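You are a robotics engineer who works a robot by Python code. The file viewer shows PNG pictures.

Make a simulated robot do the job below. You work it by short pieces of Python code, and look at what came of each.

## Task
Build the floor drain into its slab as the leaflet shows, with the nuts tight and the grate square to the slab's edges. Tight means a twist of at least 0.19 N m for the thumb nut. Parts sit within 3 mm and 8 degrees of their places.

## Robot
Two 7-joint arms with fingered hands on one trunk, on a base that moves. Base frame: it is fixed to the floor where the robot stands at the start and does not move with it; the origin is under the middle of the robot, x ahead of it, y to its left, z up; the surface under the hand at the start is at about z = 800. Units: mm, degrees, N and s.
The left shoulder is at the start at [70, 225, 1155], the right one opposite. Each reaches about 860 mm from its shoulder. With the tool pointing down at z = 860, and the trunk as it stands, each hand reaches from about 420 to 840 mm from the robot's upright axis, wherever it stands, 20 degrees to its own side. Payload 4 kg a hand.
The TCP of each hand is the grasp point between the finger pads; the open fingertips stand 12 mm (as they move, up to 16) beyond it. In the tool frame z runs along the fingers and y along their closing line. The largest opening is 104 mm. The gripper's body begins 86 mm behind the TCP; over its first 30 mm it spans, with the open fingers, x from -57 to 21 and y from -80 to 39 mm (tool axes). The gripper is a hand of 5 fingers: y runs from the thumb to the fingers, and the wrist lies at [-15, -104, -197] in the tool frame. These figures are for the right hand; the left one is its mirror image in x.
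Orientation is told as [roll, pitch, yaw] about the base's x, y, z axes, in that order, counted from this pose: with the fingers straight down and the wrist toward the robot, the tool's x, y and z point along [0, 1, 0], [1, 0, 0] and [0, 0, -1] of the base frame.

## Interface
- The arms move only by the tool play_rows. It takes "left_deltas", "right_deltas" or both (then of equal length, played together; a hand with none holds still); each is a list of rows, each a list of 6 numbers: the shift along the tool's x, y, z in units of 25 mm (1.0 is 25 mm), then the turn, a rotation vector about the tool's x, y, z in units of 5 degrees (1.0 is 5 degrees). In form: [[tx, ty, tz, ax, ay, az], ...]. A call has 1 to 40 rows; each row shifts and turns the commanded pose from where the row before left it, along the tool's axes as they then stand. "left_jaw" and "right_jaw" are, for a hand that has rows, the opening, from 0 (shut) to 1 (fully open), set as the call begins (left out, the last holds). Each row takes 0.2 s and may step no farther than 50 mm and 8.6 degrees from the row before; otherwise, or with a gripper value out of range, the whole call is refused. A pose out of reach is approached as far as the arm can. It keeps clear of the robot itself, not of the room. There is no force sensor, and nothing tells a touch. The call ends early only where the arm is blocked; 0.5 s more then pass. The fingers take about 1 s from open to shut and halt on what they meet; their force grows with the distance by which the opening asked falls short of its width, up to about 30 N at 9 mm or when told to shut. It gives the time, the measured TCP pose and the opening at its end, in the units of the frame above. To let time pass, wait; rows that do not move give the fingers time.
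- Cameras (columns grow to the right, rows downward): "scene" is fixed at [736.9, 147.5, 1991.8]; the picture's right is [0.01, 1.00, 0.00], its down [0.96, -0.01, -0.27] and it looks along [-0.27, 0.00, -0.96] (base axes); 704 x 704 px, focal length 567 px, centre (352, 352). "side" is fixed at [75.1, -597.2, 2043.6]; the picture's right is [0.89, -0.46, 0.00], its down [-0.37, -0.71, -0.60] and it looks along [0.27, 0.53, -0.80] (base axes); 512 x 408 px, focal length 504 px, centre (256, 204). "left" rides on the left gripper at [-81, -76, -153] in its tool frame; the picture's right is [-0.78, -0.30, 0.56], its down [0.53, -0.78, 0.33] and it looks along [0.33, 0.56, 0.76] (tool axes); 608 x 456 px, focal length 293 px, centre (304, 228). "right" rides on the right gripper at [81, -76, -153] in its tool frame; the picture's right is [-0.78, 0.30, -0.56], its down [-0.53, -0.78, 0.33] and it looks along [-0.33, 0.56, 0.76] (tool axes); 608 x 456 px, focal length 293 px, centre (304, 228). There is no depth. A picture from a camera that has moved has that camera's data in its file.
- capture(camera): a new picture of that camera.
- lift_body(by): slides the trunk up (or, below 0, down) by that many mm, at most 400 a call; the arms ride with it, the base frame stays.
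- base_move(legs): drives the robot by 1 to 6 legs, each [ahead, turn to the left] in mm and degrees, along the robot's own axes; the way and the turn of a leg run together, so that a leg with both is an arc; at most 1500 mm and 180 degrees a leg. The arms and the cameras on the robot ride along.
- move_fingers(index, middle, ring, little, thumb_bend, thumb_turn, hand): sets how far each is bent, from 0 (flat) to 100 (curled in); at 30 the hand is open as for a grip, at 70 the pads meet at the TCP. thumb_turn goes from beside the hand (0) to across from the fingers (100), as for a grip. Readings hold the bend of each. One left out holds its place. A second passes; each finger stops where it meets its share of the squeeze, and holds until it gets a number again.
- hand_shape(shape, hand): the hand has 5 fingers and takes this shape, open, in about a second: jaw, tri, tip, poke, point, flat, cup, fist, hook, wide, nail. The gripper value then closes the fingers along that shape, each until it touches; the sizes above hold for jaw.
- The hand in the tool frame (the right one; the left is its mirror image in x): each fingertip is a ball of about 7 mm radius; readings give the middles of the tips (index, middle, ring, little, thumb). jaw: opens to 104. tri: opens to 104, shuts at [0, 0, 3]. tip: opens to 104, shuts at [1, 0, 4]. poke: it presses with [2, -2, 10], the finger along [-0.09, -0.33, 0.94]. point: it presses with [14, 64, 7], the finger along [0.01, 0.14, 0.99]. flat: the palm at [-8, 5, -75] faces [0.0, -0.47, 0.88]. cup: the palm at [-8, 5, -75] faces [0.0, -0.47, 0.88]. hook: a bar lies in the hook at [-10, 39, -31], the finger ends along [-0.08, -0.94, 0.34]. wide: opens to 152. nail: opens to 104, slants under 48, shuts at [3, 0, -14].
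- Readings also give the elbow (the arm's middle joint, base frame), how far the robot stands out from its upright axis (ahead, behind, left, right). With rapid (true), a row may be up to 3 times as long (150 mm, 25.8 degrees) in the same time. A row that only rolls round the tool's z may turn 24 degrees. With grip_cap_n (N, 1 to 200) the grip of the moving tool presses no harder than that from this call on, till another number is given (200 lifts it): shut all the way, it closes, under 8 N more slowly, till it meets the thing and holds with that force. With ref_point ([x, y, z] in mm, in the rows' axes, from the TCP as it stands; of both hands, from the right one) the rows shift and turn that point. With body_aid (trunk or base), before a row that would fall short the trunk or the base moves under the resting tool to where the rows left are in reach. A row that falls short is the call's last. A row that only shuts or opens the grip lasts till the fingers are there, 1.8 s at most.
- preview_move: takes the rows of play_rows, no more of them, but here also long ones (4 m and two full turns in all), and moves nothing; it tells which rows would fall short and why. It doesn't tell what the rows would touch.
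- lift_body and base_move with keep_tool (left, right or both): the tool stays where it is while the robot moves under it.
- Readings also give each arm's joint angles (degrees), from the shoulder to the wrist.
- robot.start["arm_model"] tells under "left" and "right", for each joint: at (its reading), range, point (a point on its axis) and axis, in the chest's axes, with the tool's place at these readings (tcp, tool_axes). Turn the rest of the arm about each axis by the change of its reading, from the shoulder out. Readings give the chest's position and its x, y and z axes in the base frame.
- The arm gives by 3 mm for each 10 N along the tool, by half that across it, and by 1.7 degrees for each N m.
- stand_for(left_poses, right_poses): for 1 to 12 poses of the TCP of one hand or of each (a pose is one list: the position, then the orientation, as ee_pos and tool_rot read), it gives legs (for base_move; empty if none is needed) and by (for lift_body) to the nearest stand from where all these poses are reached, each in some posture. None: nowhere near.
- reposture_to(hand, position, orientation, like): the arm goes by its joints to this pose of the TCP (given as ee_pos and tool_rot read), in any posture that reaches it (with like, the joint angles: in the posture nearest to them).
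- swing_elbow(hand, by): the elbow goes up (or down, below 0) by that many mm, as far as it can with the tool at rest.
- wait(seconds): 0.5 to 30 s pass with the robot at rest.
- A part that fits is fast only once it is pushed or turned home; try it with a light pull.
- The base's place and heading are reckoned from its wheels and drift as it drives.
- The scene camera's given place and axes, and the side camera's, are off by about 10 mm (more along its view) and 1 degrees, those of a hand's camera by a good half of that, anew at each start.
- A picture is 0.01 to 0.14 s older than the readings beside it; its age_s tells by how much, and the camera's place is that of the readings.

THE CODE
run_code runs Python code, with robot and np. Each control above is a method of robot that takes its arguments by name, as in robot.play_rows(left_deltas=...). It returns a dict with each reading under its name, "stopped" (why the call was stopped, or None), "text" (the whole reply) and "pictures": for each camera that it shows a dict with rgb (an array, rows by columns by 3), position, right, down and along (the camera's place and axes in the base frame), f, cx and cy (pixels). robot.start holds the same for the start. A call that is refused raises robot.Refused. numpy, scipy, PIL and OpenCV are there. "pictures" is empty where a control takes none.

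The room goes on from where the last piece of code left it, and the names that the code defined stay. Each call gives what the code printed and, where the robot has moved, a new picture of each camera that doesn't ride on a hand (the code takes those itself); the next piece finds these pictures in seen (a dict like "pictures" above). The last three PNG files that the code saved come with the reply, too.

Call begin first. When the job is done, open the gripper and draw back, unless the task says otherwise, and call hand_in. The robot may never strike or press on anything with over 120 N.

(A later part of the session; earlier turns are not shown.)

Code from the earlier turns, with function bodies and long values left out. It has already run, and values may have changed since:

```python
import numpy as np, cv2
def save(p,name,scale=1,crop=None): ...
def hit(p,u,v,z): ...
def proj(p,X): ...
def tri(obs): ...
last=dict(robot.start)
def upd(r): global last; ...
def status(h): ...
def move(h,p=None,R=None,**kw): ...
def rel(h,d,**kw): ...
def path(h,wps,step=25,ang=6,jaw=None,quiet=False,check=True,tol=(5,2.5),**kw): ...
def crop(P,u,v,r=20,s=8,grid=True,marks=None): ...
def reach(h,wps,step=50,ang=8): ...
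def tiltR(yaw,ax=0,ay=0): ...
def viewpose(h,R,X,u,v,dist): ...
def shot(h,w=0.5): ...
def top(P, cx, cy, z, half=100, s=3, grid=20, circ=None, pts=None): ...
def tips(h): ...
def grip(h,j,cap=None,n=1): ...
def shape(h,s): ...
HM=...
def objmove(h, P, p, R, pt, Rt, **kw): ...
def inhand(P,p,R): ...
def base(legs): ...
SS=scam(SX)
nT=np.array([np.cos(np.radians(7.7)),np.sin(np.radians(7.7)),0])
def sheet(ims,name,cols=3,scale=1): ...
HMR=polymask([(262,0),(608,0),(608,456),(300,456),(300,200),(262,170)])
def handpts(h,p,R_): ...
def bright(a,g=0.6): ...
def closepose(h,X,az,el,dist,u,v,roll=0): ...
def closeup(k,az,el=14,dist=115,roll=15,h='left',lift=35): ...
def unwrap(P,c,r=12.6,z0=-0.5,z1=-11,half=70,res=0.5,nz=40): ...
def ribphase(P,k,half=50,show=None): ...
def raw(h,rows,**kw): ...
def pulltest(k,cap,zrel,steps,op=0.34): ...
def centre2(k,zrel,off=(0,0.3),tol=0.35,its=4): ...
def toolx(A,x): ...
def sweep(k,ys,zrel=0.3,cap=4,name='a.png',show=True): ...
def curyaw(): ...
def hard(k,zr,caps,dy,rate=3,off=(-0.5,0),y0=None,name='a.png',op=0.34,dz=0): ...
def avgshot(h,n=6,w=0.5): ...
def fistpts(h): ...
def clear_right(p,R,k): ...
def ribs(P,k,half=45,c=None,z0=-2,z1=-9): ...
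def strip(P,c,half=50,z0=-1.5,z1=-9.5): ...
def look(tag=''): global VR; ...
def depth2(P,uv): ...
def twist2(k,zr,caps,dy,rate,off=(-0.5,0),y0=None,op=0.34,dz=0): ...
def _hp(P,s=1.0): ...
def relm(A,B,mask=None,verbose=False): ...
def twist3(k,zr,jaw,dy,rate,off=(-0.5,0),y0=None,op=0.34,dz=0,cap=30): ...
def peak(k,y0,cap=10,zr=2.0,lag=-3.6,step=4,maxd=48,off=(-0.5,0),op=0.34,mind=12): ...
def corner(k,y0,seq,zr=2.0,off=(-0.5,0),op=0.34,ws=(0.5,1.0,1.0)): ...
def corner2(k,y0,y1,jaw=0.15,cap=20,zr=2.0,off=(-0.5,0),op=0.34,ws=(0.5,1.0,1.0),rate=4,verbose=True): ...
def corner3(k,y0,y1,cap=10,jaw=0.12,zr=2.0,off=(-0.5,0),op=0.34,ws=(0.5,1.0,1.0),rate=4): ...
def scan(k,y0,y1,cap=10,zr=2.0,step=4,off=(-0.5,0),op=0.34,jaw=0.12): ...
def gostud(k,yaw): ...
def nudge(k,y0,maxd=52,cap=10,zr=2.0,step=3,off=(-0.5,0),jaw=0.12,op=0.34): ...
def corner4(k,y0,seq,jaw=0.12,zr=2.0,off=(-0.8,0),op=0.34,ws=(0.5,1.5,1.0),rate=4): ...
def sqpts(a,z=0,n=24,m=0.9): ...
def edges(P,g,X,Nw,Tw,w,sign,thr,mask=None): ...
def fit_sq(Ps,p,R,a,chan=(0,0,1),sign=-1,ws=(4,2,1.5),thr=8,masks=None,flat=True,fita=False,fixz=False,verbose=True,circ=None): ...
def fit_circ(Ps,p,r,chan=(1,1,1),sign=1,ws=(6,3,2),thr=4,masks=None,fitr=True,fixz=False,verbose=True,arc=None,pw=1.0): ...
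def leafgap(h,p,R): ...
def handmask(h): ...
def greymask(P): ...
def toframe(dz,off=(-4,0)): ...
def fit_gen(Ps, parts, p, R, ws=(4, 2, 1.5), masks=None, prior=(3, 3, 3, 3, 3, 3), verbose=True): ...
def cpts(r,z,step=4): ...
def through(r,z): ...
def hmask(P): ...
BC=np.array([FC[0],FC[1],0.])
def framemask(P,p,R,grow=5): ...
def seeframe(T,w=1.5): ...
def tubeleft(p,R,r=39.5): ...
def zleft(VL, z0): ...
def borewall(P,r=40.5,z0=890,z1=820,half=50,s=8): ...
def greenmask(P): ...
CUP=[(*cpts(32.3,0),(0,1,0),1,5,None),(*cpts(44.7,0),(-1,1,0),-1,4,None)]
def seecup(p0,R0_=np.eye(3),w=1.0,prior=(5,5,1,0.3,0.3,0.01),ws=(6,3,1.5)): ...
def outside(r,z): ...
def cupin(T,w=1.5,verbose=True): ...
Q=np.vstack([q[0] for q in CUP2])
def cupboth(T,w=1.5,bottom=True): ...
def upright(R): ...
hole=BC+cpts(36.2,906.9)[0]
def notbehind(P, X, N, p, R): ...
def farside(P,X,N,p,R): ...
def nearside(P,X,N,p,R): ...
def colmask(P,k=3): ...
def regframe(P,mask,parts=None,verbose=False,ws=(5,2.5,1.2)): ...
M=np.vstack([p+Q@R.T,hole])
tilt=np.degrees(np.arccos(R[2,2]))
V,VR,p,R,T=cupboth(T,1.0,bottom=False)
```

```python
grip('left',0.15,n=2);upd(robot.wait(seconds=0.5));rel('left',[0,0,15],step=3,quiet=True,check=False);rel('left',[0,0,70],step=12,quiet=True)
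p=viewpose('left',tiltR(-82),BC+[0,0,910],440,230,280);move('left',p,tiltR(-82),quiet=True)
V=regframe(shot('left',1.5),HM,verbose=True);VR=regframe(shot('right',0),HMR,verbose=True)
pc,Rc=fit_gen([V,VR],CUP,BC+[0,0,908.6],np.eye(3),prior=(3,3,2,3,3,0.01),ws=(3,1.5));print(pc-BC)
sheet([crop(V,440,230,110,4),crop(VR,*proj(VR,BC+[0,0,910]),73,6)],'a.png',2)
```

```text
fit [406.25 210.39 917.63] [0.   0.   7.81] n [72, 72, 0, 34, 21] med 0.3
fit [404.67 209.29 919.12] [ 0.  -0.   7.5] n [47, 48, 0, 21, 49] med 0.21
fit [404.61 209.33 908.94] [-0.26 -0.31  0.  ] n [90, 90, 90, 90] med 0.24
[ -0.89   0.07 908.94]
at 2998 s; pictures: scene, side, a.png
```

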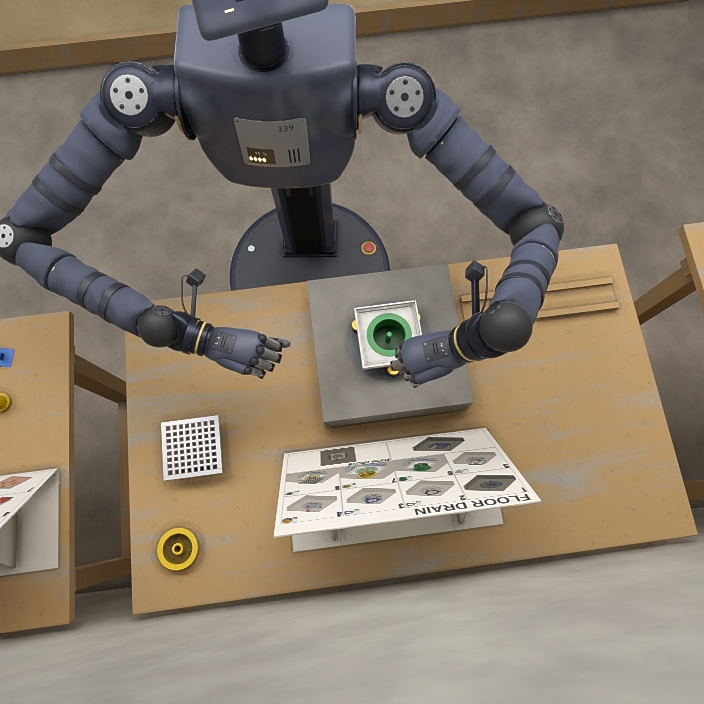

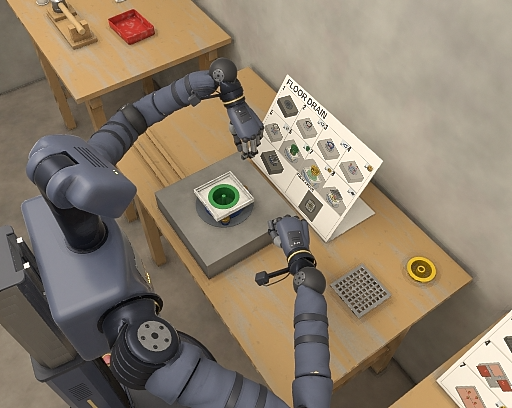

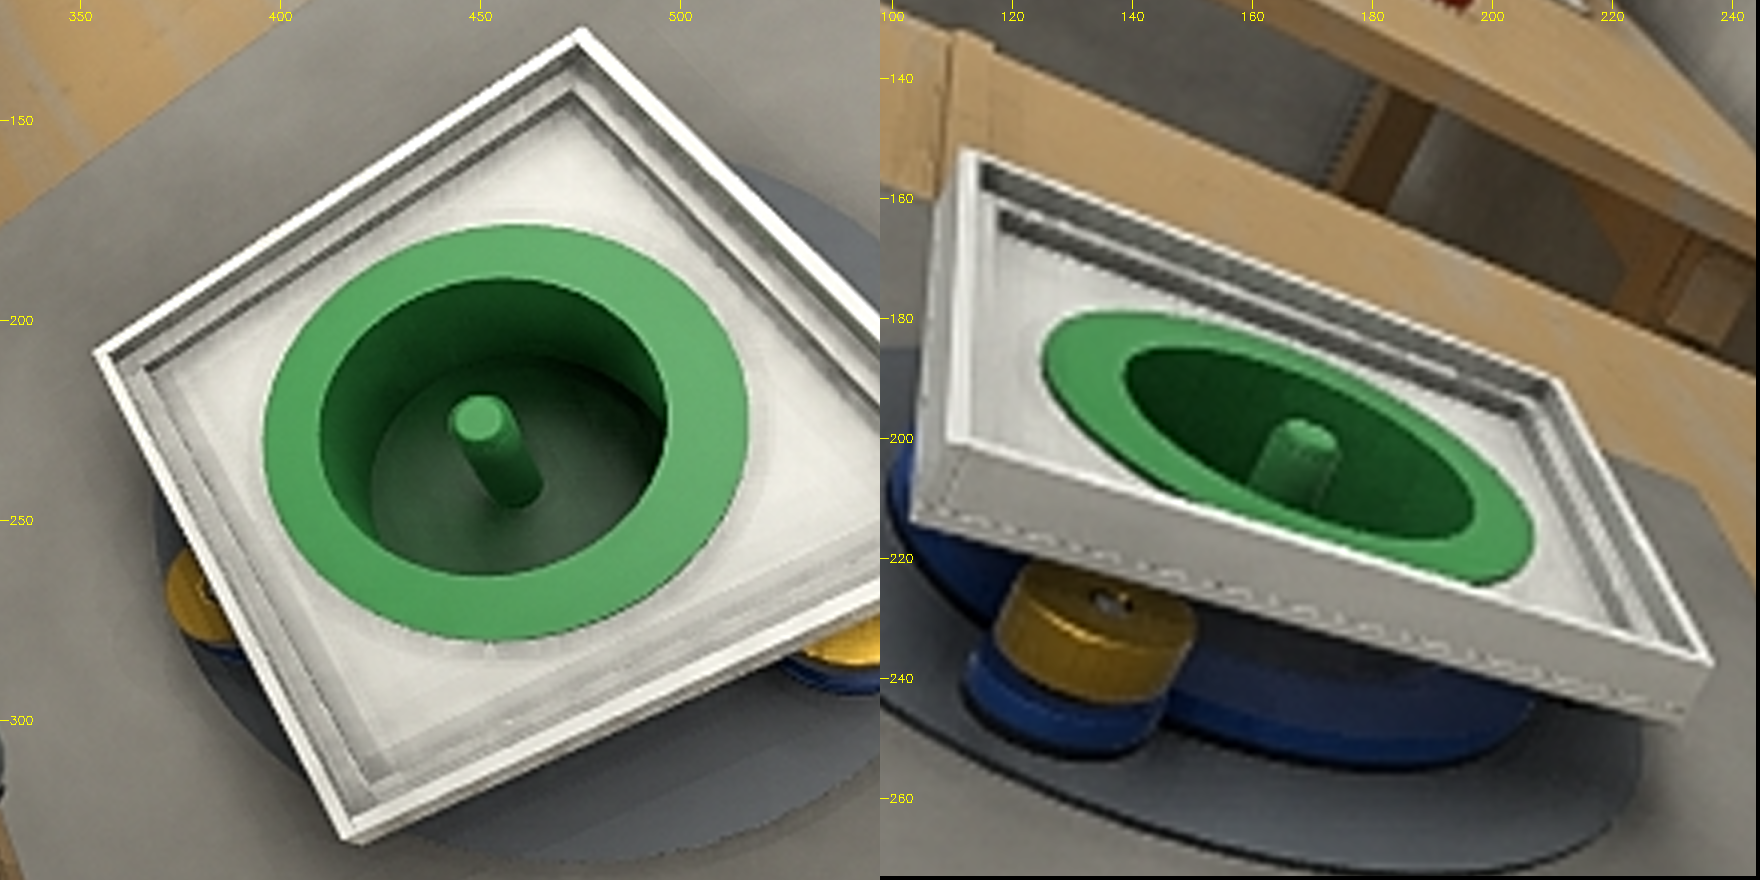

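```python
shape('left','fist');move('left',np.array([400,470,1010.]),tiltR(-70),quiet=True)
SS2=dict(SS);SS2['rgb']=seen['scene']['rgb']
print(hit(SS,177.3,548.5,822),hit(SS,191,447,825))
BK=hit(SS,177.3,548.5,822)
for yaw in (0,15,30,45,60):
    r=robot.stand_for(right_poses=[[BK[0],BK[1],818,0,0,yaw],[BK[0],BK[1],900,0,0,yaw]]);print(yaw,r['text'][:200])
print(last['robot x, y, heading'],last['stands out'],last['trunk travel left (down, up)'])
```

```text
[ 812.61 -203.31  822.  ] [ 616.69 -190.65  825.  ]
0 legs: [[150.0, 0.0]]
by: 0.0
15 legs: [[0.0, 18.4], [237.2, 0.0], [0.0, -18.4]]
by: 0.0
30 legs: [[0.0, 18.4], [237.2, 0.0], [0.0, -18.4]]
by: 0.0
45 legs: [[0.0, 18.4], [237.2, 0.0], [0.0, -18.4]]
by: 0.0
60 legs: [[0.0, 18.4], [237.2, 0.0], [0.0, -3.4]]
by: 0.0
[-7.5, -0.4, -0.1] [534.0, 270.0, 631.0, 529.0] [-650.0, 290.0]
at 3003 s; pictures: scene, side
```

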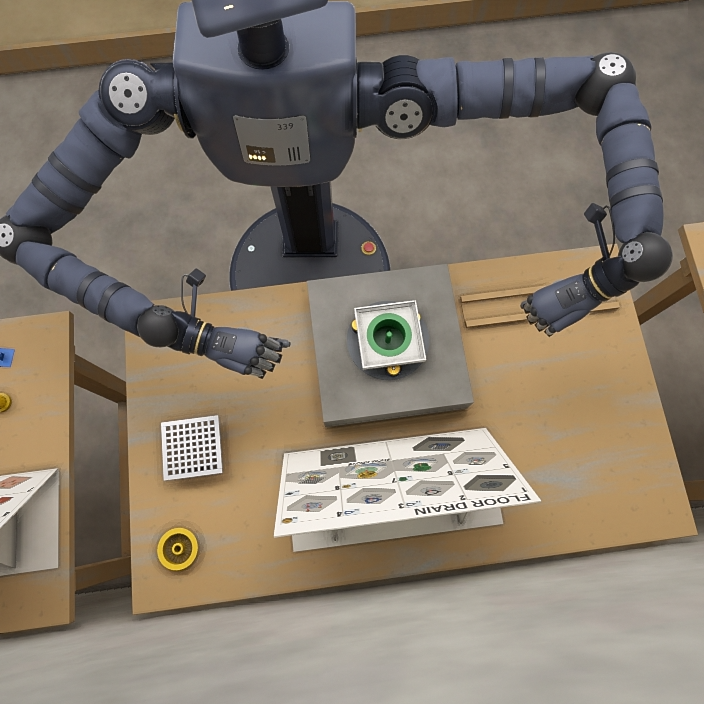

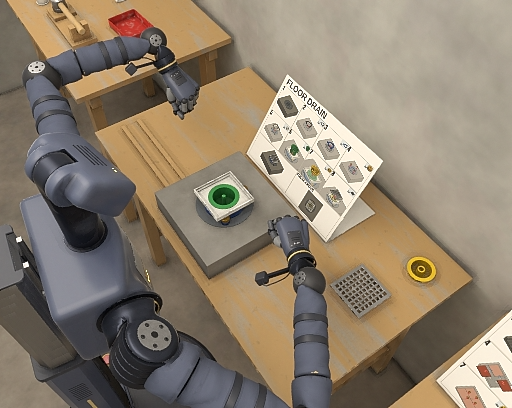

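```python
path('right',[(np.array([500,-90,990.]),None),(np.array([580,-215,950.]),tiltR(10))],quiet=True)
shape('right','tri');grip('right',0.36,cap=6,n=1)
base([[120,0]])
for yaw in (-15,0,10,20,30): print(yaw,reach('right',[(np.array([BK[0]-60,BK[1],930]),tiltR(yaw)),(np.array([BK[0],BK[1],870]),None),(np.array([BK[0],BK[1],815]),None)])[0])
```

```text
None [106.8, -6.6, -0.0] [517.4, 470.1, 1006.8] [698.1, -214.6, 953.0] [656.0, 270.0, 630.0, 547.0]
-15 True
0 True
10 True
20 True
30 True
at 3012 s; pictures: scene, side
```

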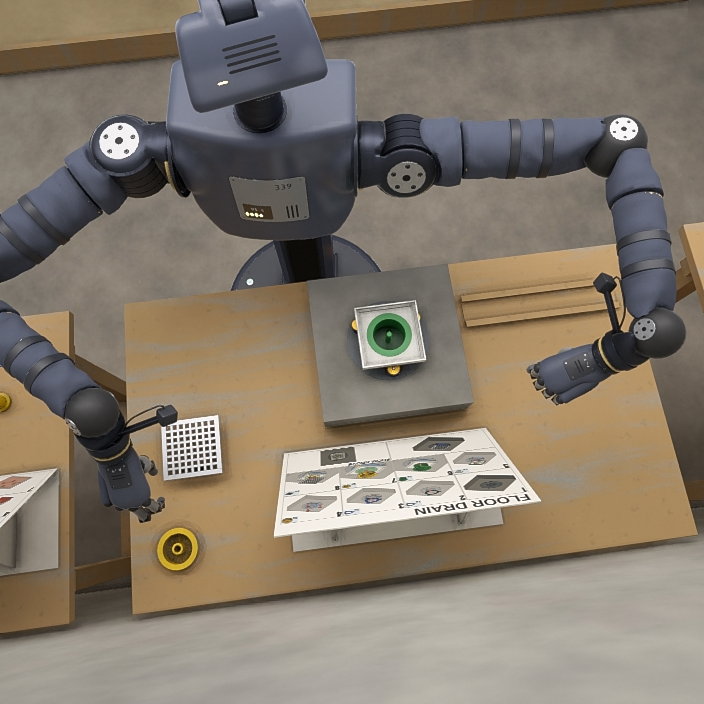

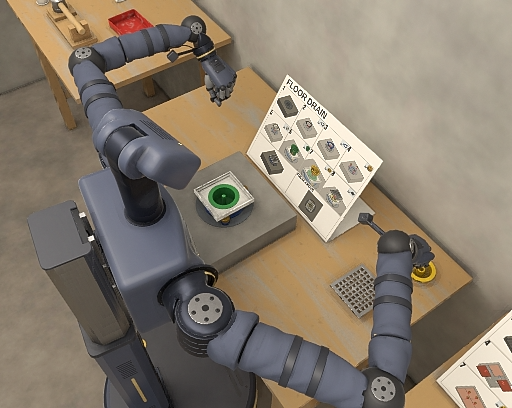

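```python
bv=[]
for yaw,u,v,dist in ((-10,170,150,240),(35,190,190,230),(0,250,200,240)):
    p=viewpose('right',tiltR(yaw),BK,u,v,dist);ok=reach('right',[(p,tiltR(yaw))])[0];print(yaw,p.round(),ok,'wall gap',round(895-p@nT))
    if ok and p[2]>855 and 895-p@nT>85: move('right',p,tiltR(yaw),quiet=True,tol=(8,3));bv.append(shot('right',1.5))
sheet([crop(P,*proj(P,BK),80,4) for P in bv],'a.png',3)
```

```text
-10 [ 737. -307.  866.] True wall gap 206
35 [ 832. -299.  868.] True wall gap 111
0 [ 754. -252.  865.] True wall gap 182
at 3021 s; pictures: scene, side, a.png
```

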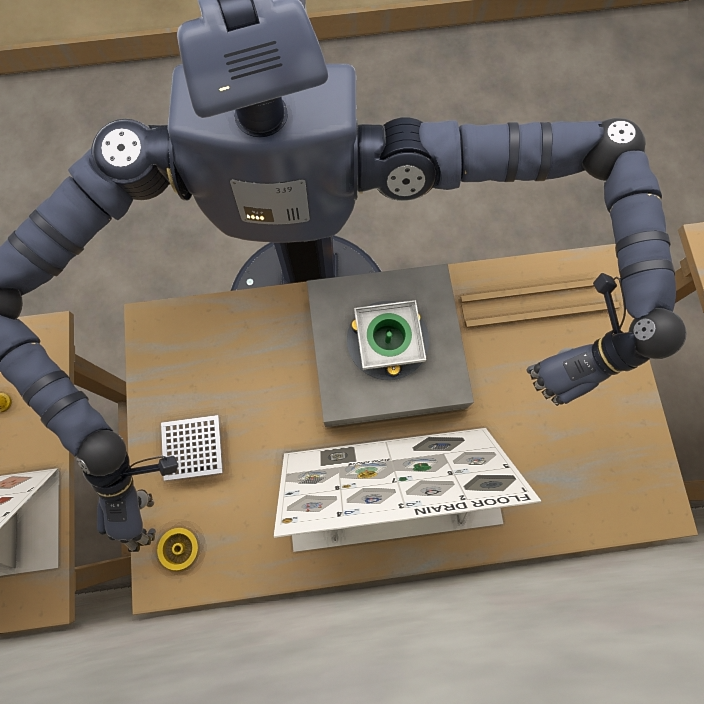

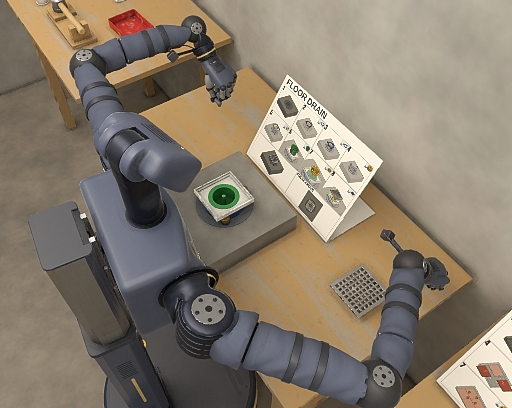

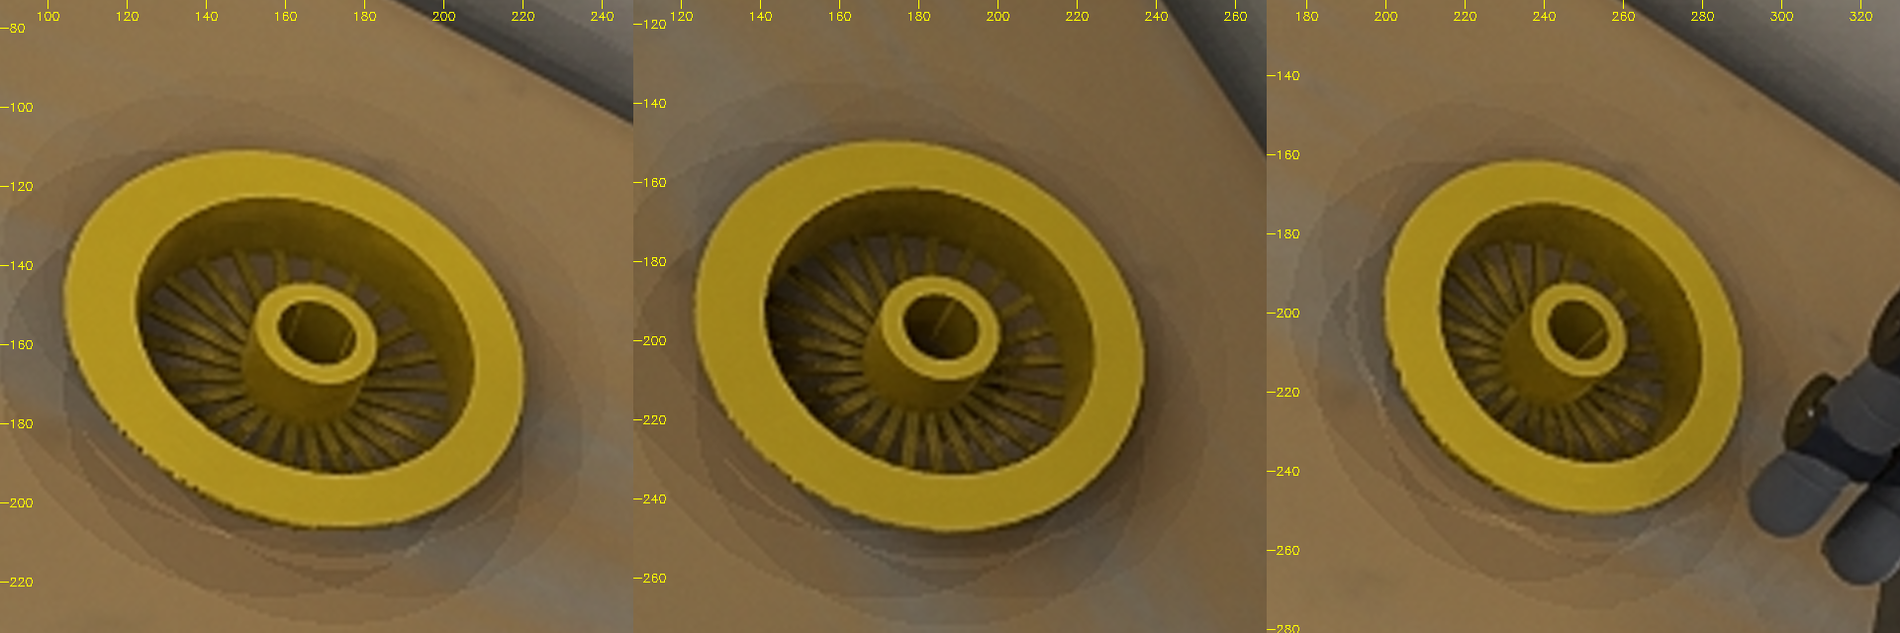

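```python
hub,res=tri([(bv[0],167.8,157),(bv[1],185.5,196.7),(bv[2],248.5,204.2)]);print('hub top',hub,np.round(res,1).tolist())
pB,rBi=fit_circ(bv,hub,29,chan=(1,1,0),sign=1,ws=(8,4,2))
pB2,rBo=fit_circ(bv,pB,40,chan=(0,1,-1),sign=-1,ws=(8,4,2),fixz=True)
ph1,rh1=fit_circ(bv,hub,6.5,chan=(1,1,0),sign=1,ws=(3,2),fixz=True)
ph2,rh2=fit_circ(bv,hub,10,chan=(1,1,0),sign=-1,ws=(3,2),fixz=True)
fit_circ(bv,[pB[0],pB[1],803],rBi,chan=(0,1,-1),sign=1,ws=(5,2),arc=(-1,-0.6),fitr=False,thr=1.5)
sheet([top(P,pB[0],pB[1],pB[2],55,5,circ=[(pB[0],pB[1],rBi),(pB[0],pB[1],rBo),(pB[0],pB[1],rh2)]) for P in bv],'a.png',3)
```

```text
hub top [ 810.64 -204.02  820.04] [[-0.1, 0.1], [-0.2, 0.2], [0.1, -0.3]]
circle [ 810.6  -204.36  820.67] r 29.04 n [90, 90, 90] med 0.12
circle [ 810.41 -204.4   820.67] r 39.28 n [90, 90, 90] med 0.17
circle [ 810.86 -204.31  820.04] r 6.73 n [90, 90, 90] med 0.11
circle [ 810.79 -204.35  820.04] r 10.57 n [90, 90, 90] med 0.1
circle [ 810.92 -204.18  801.46] r 29.04 n [22, 23, 24] med 0.19
at 3021 s; pictures: a.png
```

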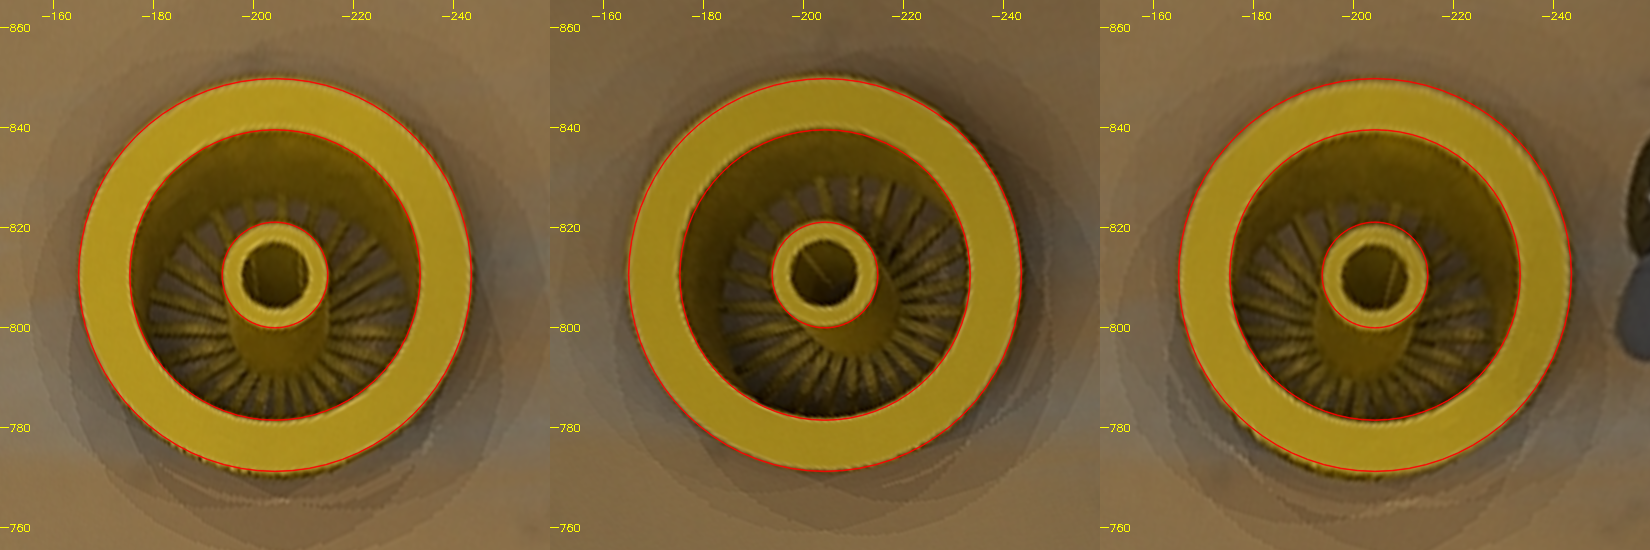

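```python
pB=np.array([810.6,-204.3,820.5]);RB=tiltR(15)
move('right',pB+[0,0,50],RB,quiet=True,tol=(8,3))
for j in (0.72,0.90):
    grip('right',j,cap=6,n=2);upd(robot.wait(seconds=0.5));tips('right')
BSK=[(*cpts(29.0,0),(1,1,0),1,5,None),(*cpts(39.3,0),(0,1,-1),-1,4,None),(*cpts(6.7,0,10),(1,1,0),1,5,None),(*cpts(10.5,0,10),(1,1,0),-1,5,None)]
def darkmask(P,k=9):
    a=np.asarray(P['rgb']).astype(int);hand=(a[...,0]-a[...,2]<22)&(a.max(2)<150)&(a[...,1]-a[...,0]<10)
    m=cv2.morphologyEx(hand.astype(np.uint8),cv2.MORPH_OPEN,np.ones((7,7),np.uint8));return cv2.dilate(m,np.ones((k,k),np.uint8))>0
def seeb(p0,R0_=np.eye(3),w=1.0,prior=(5,5,0.5,0.05,0.05,0.01),ws=(6,3,1.5),mask=None):
    V=shot('right',w);p,R=fit_gen([V],BSK,p0,R0_,masks=[darkmask(V) if mask is None else mask],prior=prior,ws=ws);return V,p,R
V,p,R=seeb(pB);print(inhand(V,p,R)[0])
save(crop(V,270,285,110,4,marks=proj(V,p+np.vstack([q[0] for q in BSK])@R.T)),'a.png')
```

```text
tri w 74.2 bend [41.0, 41.0, 95.0, 96.0, 42.0, 99.0]
[[9.6, 43.8, 3.8], [-8.7, 45.0, 4.3], [-25.3, -7.0, -55.3], [-36.3, -7.7, -62.6], [-0.4, -44.6, 2.9]]
tri w 94.2 bend [34.0, 34.0, 95.0, 96.0, 33.0, 98.0]
[[8.3, 54.2, 3.7], [-8.7, 54.2, 4.2], [-25.3, -7.0, -55.3], [-36.3, -7.7, -62.6], [-0.2, -54.8, 2.5]]
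fit [ 810.33 -204.87  819.46] [ 0.   -0.01  0.  ] n [90, 82, 36, 36] med 0.02
[-0.12  1.59 50.01]
at 3027 s; pictures: scene, side, a.png
```

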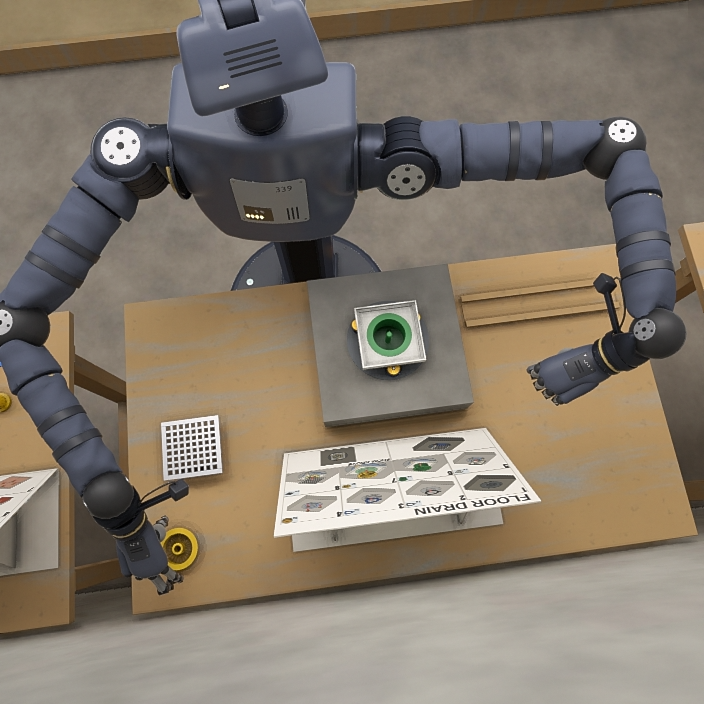

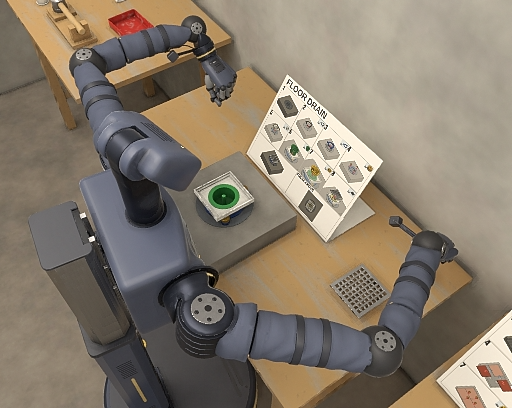

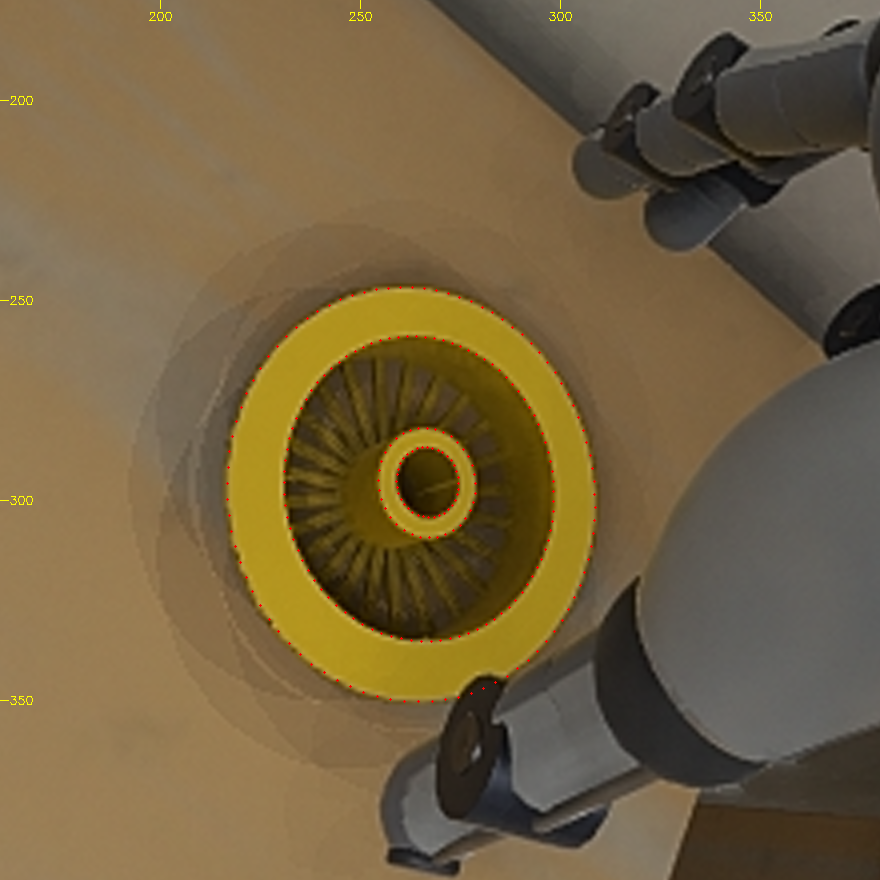

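```python
import datetime, inspect
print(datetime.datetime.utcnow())
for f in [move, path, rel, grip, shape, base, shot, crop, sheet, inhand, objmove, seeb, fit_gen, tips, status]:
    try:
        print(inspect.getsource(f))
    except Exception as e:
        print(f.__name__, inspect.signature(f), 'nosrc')
status()
```

```text
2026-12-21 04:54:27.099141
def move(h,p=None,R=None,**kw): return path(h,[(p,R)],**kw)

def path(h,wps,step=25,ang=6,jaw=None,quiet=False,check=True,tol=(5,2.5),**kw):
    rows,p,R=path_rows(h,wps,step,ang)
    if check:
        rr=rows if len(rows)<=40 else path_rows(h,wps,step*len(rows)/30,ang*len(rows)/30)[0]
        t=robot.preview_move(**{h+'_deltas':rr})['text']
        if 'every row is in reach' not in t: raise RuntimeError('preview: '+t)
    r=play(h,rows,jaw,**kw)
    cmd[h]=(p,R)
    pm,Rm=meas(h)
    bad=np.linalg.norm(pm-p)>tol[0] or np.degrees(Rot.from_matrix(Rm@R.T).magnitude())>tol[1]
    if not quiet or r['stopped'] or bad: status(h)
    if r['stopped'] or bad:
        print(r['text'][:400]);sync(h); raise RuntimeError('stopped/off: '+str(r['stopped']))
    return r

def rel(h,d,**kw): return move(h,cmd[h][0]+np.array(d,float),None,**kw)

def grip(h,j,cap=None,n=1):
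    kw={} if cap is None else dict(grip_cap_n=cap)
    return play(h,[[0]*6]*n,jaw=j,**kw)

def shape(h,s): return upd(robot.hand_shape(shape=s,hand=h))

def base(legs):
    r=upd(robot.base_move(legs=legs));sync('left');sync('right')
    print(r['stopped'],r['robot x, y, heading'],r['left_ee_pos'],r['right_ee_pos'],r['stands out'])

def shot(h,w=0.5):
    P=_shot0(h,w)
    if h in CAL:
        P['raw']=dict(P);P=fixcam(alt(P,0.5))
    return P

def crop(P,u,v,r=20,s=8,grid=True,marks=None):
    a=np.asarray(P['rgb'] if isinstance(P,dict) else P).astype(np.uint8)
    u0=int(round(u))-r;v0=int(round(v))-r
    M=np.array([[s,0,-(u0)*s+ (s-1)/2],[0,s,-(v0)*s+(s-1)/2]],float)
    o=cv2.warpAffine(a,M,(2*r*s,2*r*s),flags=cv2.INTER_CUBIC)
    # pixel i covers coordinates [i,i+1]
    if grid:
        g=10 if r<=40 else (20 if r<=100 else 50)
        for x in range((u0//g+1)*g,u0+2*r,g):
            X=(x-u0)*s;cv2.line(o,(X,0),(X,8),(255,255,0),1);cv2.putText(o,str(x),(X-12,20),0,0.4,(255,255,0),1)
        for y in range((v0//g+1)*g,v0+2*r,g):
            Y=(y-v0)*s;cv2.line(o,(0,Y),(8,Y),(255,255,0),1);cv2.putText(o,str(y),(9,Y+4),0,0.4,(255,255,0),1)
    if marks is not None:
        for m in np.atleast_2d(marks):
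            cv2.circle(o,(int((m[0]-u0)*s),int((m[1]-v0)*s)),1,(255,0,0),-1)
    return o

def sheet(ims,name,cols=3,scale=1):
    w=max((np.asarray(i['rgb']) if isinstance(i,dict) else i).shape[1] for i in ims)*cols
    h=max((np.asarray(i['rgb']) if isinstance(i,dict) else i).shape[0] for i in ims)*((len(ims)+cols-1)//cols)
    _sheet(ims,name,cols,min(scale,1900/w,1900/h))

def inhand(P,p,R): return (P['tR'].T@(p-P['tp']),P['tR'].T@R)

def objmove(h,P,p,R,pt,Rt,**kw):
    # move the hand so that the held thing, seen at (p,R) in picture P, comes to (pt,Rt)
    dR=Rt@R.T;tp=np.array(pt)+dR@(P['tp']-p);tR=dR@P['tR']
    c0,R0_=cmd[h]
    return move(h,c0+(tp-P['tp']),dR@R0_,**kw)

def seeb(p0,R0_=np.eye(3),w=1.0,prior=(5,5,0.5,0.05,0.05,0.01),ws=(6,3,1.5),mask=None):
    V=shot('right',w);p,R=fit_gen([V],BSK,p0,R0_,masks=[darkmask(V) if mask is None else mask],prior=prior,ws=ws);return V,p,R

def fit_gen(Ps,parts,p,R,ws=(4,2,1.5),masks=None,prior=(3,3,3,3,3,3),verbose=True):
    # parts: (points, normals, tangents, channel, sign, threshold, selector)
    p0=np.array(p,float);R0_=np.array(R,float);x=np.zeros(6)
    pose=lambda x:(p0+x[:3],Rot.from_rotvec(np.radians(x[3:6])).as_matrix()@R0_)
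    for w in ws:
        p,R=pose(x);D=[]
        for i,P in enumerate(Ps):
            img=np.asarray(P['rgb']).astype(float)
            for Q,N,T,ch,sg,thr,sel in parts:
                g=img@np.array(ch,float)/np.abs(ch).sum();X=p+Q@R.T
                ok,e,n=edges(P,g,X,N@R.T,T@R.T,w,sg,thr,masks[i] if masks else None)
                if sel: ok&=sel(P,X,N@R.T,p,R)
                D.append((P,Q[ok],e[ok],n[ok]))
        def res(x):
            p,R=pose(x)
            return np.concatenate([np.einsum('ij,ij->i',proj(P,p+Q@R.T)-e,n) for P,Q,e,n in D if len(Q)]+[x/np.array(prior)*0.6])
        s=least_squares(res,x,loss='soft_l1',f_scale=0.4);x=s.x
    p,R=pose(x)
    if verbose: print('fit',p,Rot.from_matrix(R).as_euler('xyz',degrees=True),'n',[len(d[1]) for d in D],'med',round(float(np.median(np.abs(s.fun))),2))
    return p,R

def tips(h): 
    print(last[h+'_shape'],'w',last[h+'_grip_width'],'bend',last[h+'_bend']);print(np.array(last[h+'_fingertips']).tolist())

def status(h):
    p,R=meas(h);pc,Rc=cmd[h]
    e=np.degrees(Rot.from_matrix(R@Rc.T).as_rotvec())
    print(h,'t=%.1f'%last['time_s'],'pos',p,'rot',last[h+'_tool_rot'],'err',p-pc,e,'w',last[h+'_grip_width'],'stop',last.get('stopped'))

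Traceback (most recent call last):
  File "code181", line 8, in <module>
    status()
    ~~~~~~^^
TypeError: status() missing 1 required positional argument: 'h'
at 3027 s; pictures: none, as the robot has not moved
```

```python
status('right');status('left');tips('right')
V,p,R=seeb(np.array([810.3,-204.9,819.5]))
print(inhand(V,p,R))
S=robot.capture(camera='scene')['pictures']['scene']
sheet([V,S],'a.png',2)
uv=proj(V,p[None])[0];print(uv)
save(crop(V,uv[0],uv[1],110,4),'b.png')
print(BSK and [(len(b[0]),b[3],b[4],b[5]) for b in BSK])
```

```text
right t=3026.6 pos [ 808.9 -203.9  869.7] rot [-0.1, 0.3, 14.7] err [-1.7  0.4 -0.8] [-0.17  0.26 -0.3 ] w 94.2 stop None
left t=3026.6 pos [ 519.6  471.8 1005.7] rot [0.1, -0.1, -69.6] err [ 2.2  1.7 -1.1] [-0.03  0.09  0.1 ] w 0.1 stop None
tri w 94.2 bend [34.0, 34.0, 95.0, 96.0, 33.0, 98.0]
[[8.3, 54.2, 3.7], [-8.7, 54.2, 4.2], [-25.3, -7.0, -55.3], [-36.3, -7.7, -62.6], [-0.2, -54.8, 2.5]]
fit [ 810.37 -204.89  819.39] [ 0.   -0.01 -0.  ] n [90, 82, 36, 36] med 0.01
(array([-0.15,  1.62, 50.07]), array([[-0.25,  0.97, -0.  ],
       [ 0.97,  0.25, -0.  ],
       [-0.  , -0.  , -1.  ]]))
[267.06 295.53]
[(90, (1, 1, 0), 1, 5), (90, (0, 1, -1), -1, 4), (36, (1, 1, 0), 1, 5), (36, (1, 1, 0), -1, 5)]
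at 3028 s; pictures: scene, side, a.png, b.png
```

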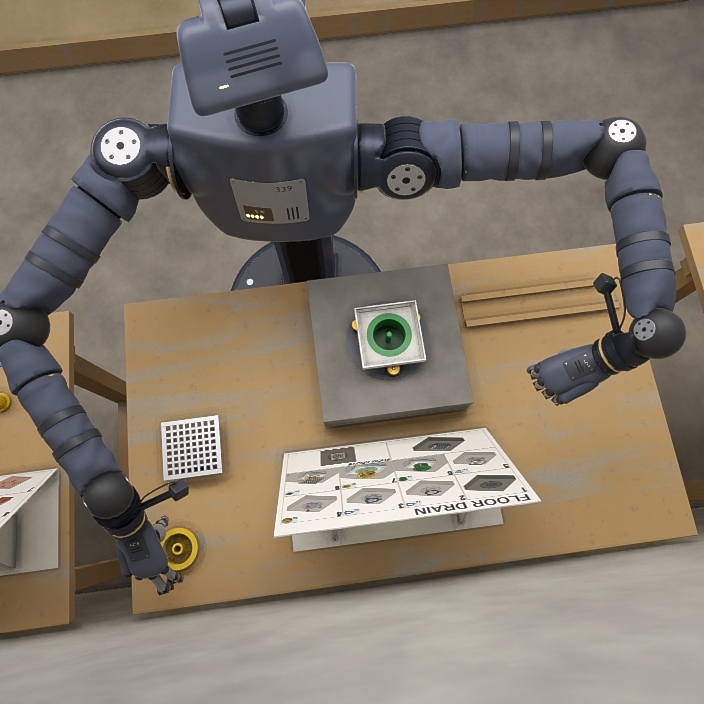

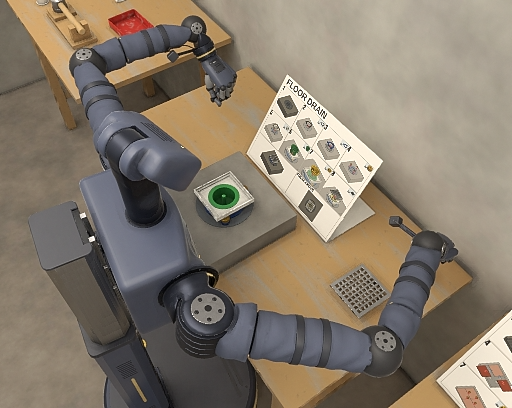

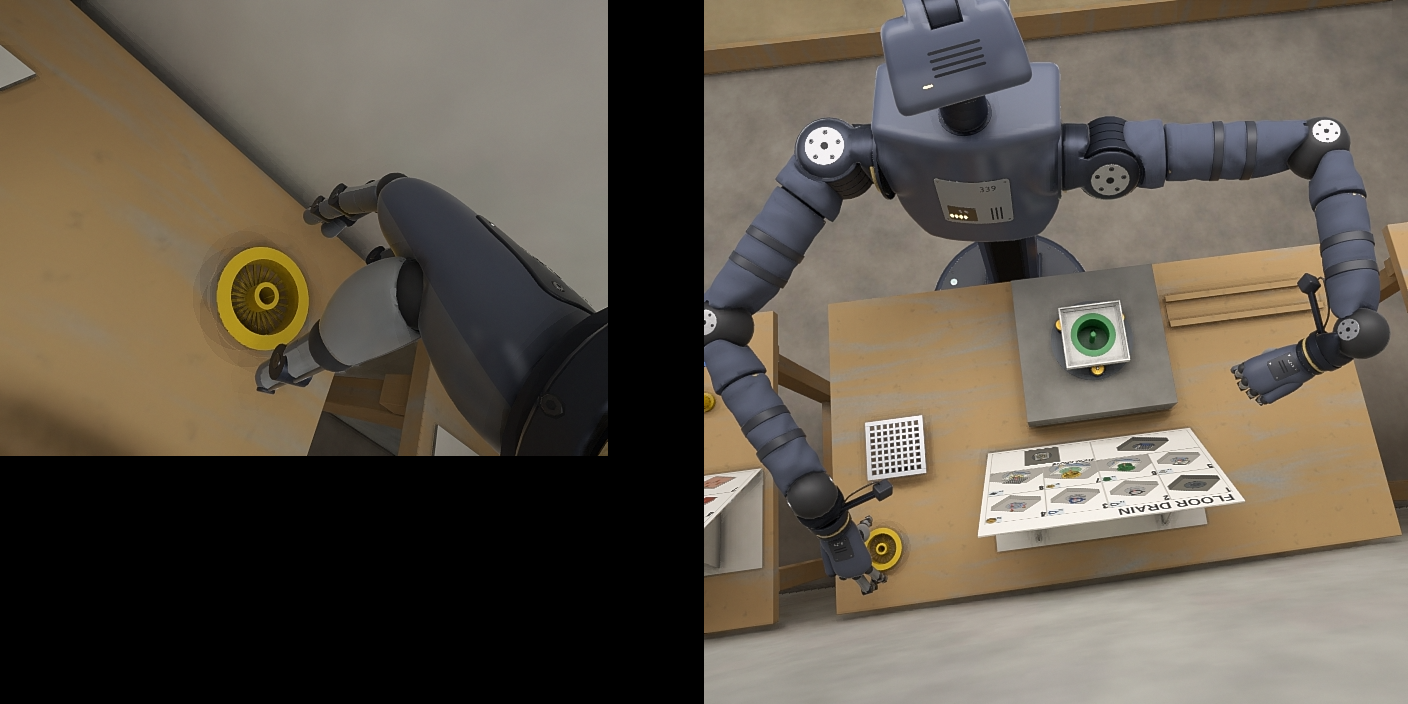

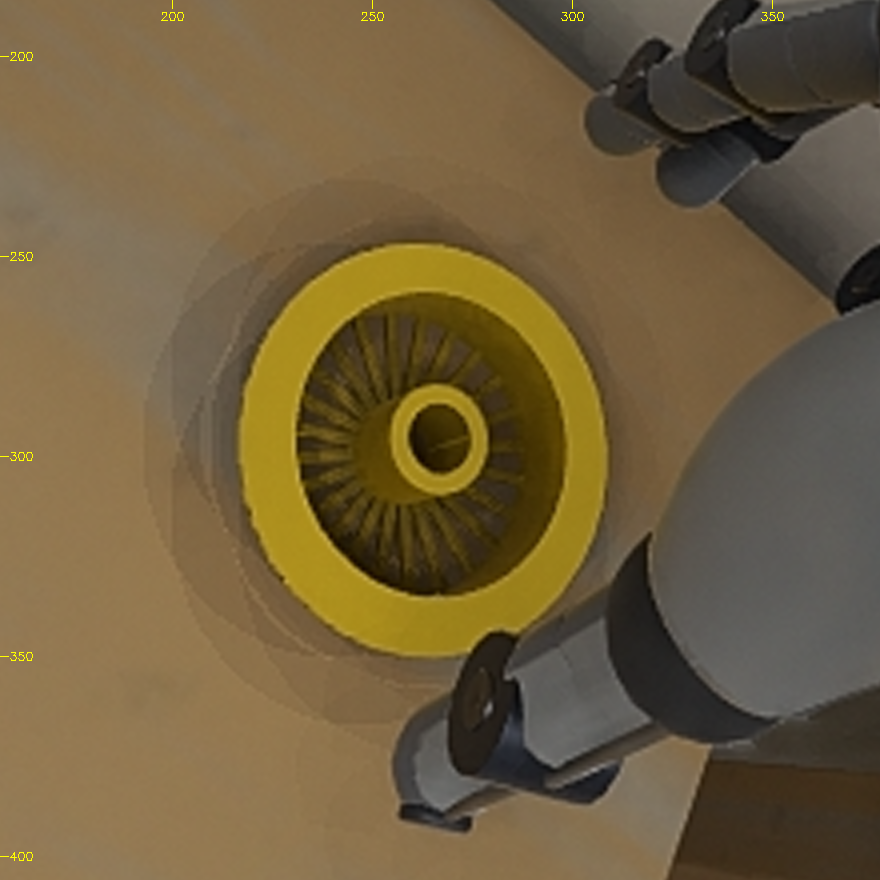

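```python
o,_=inhand(V,p,R)
d=V['tR']@(o-np.array([0,0.3,18]))
rel('right',d,step=10,tol=(8,3))
V,p,R=seeb(p);o,_=inhand(V,p,R);print(o)
d=V['tR']@(o-np.array([0,0.3,2.2]))
rel('right',d,step=6,tol=(8,3))
V,p,R=seeb(p);o,_=inhand(V,p,R);print(o)
uv=proj(V,p[None])[0]
save(crop(V,uv[0],uv[1],150,3),'b.png')
```

```text
right t=3028.8 pos [ 813.6 -204.6  837.7] rot [-0.1, 0.4, 14.7] err [ 1.77 -0.42 -0.72] [-0.2   0.36 -0.3 ] w 94.2 stop None
fit [ 811.68 -204.06  820.24] [-0.01 -0.01  0.  ] n [85, 63, 36, 36] med 0.01
[-0.43 -1.21 18.29]
right t=3030.9 pos [ 810.6 -204.5  821.4] rot [-0.1, 0.2, 14.7] err [ 0.16  0.52 -0.94] [-0.15  0.17 -0.3 ] w 94.2 stop None
fit [ 810.2 -205.2  820.3] [-0.01 -0.01  0.  ] n [67, 55, 36, 36] med 0.12
[-0.16  0.92  1.23]
at 3032 s; pictures: scene, side, b.png
```

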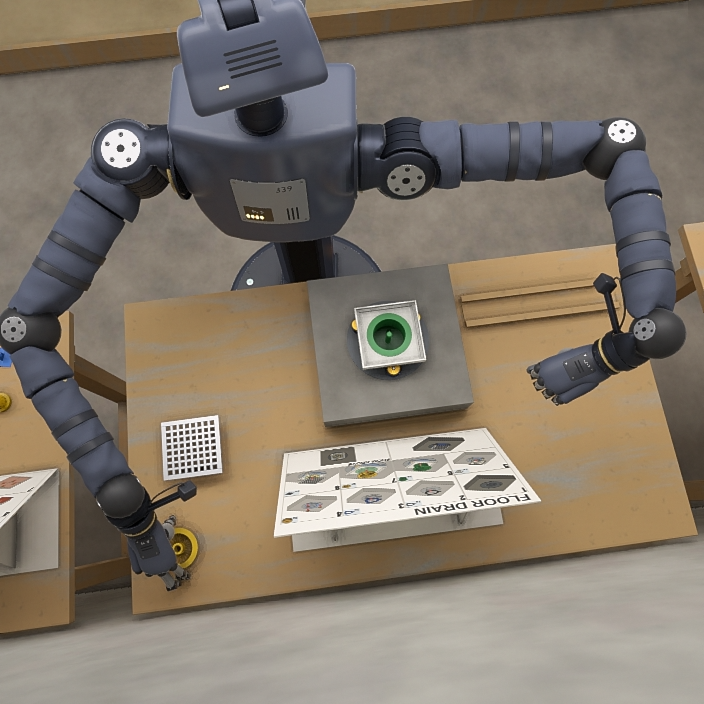

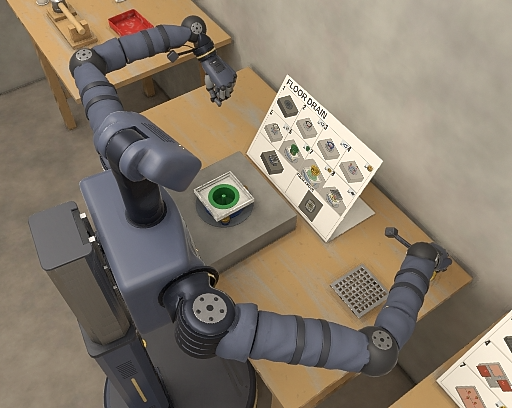

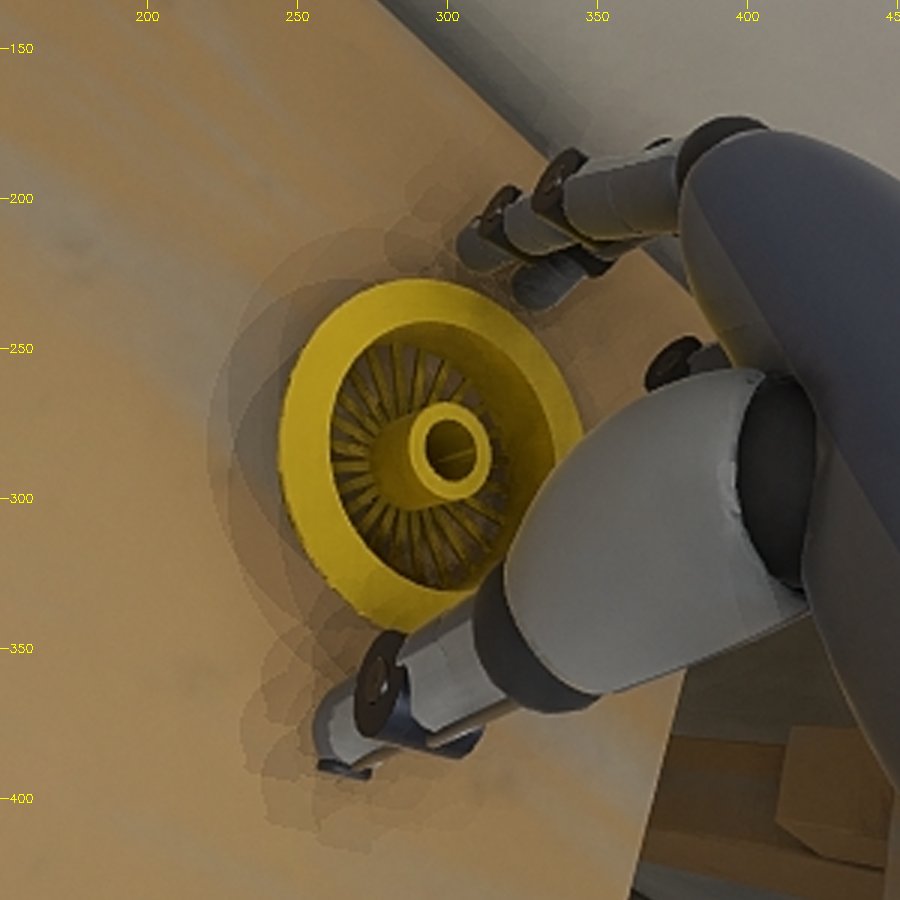

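```python
grip('right',0.62,cap=6,n=3);tips('right')
V,p,R=seeb(p,prior=(4,4,3,3,3,0.01));print(inhand(V,p,R)[0]);V1=V
rel('right',[0,0,10],step=4,tol=(8,3));tips('right')
V,p,R=seeb(p+[0,0,10],prior=(4,4,3,3,3,0.01));print(inhand(V,p,R)[0])
save(np.hstack([crop(V1,297,285,110,4),crop(V,297,285,110,4)]),'b.png')
```

```text
tri w 64.8 bend [46.0, 47.0, 100.0, 100.0, 44.0, 99.0]
[[9.3, 39.6, 3.9], [-9.4, 36.8, 3.7], [-25.5, -7.4, -63.2], [-35.5, -6.8, -69.0], [0.1, -41.8, 2.8]]
fit [ 809.78 -204.21  826.28] [ 8.87 -6.11 -0.47] n [80, 46, 36, 36] med 0.22
[ 0.91  0.7  -4.8 ]
right t=3035.5 pos [ 810.9 -205.9  832.7] rot [-0.1, 0.3, 14.7] err [ 0.46 -0.88  0.36] [-0.17  0.26 -0.3 ] w 64.9 stop None
tri w 64.9 bend [46.0, 46.0, 97.0, 98.0, 44.0, 99.0]
[[9.3, 39.6, 3.9], [-8.9, 38.2, 2.9], [-25.3, -6.7, -57.4], [-36.1, -8.1, -64.0], [0.3, -43.5, 3.3]]
fit [ 810.48 -205.15  837.17] [ 8.89 -6.22 -0.48] n [78, 46, 36, 36] med 0.22
[ 0.91  0.72 -4.78]
at 3037 s; pictures: scene, side, b.png
```

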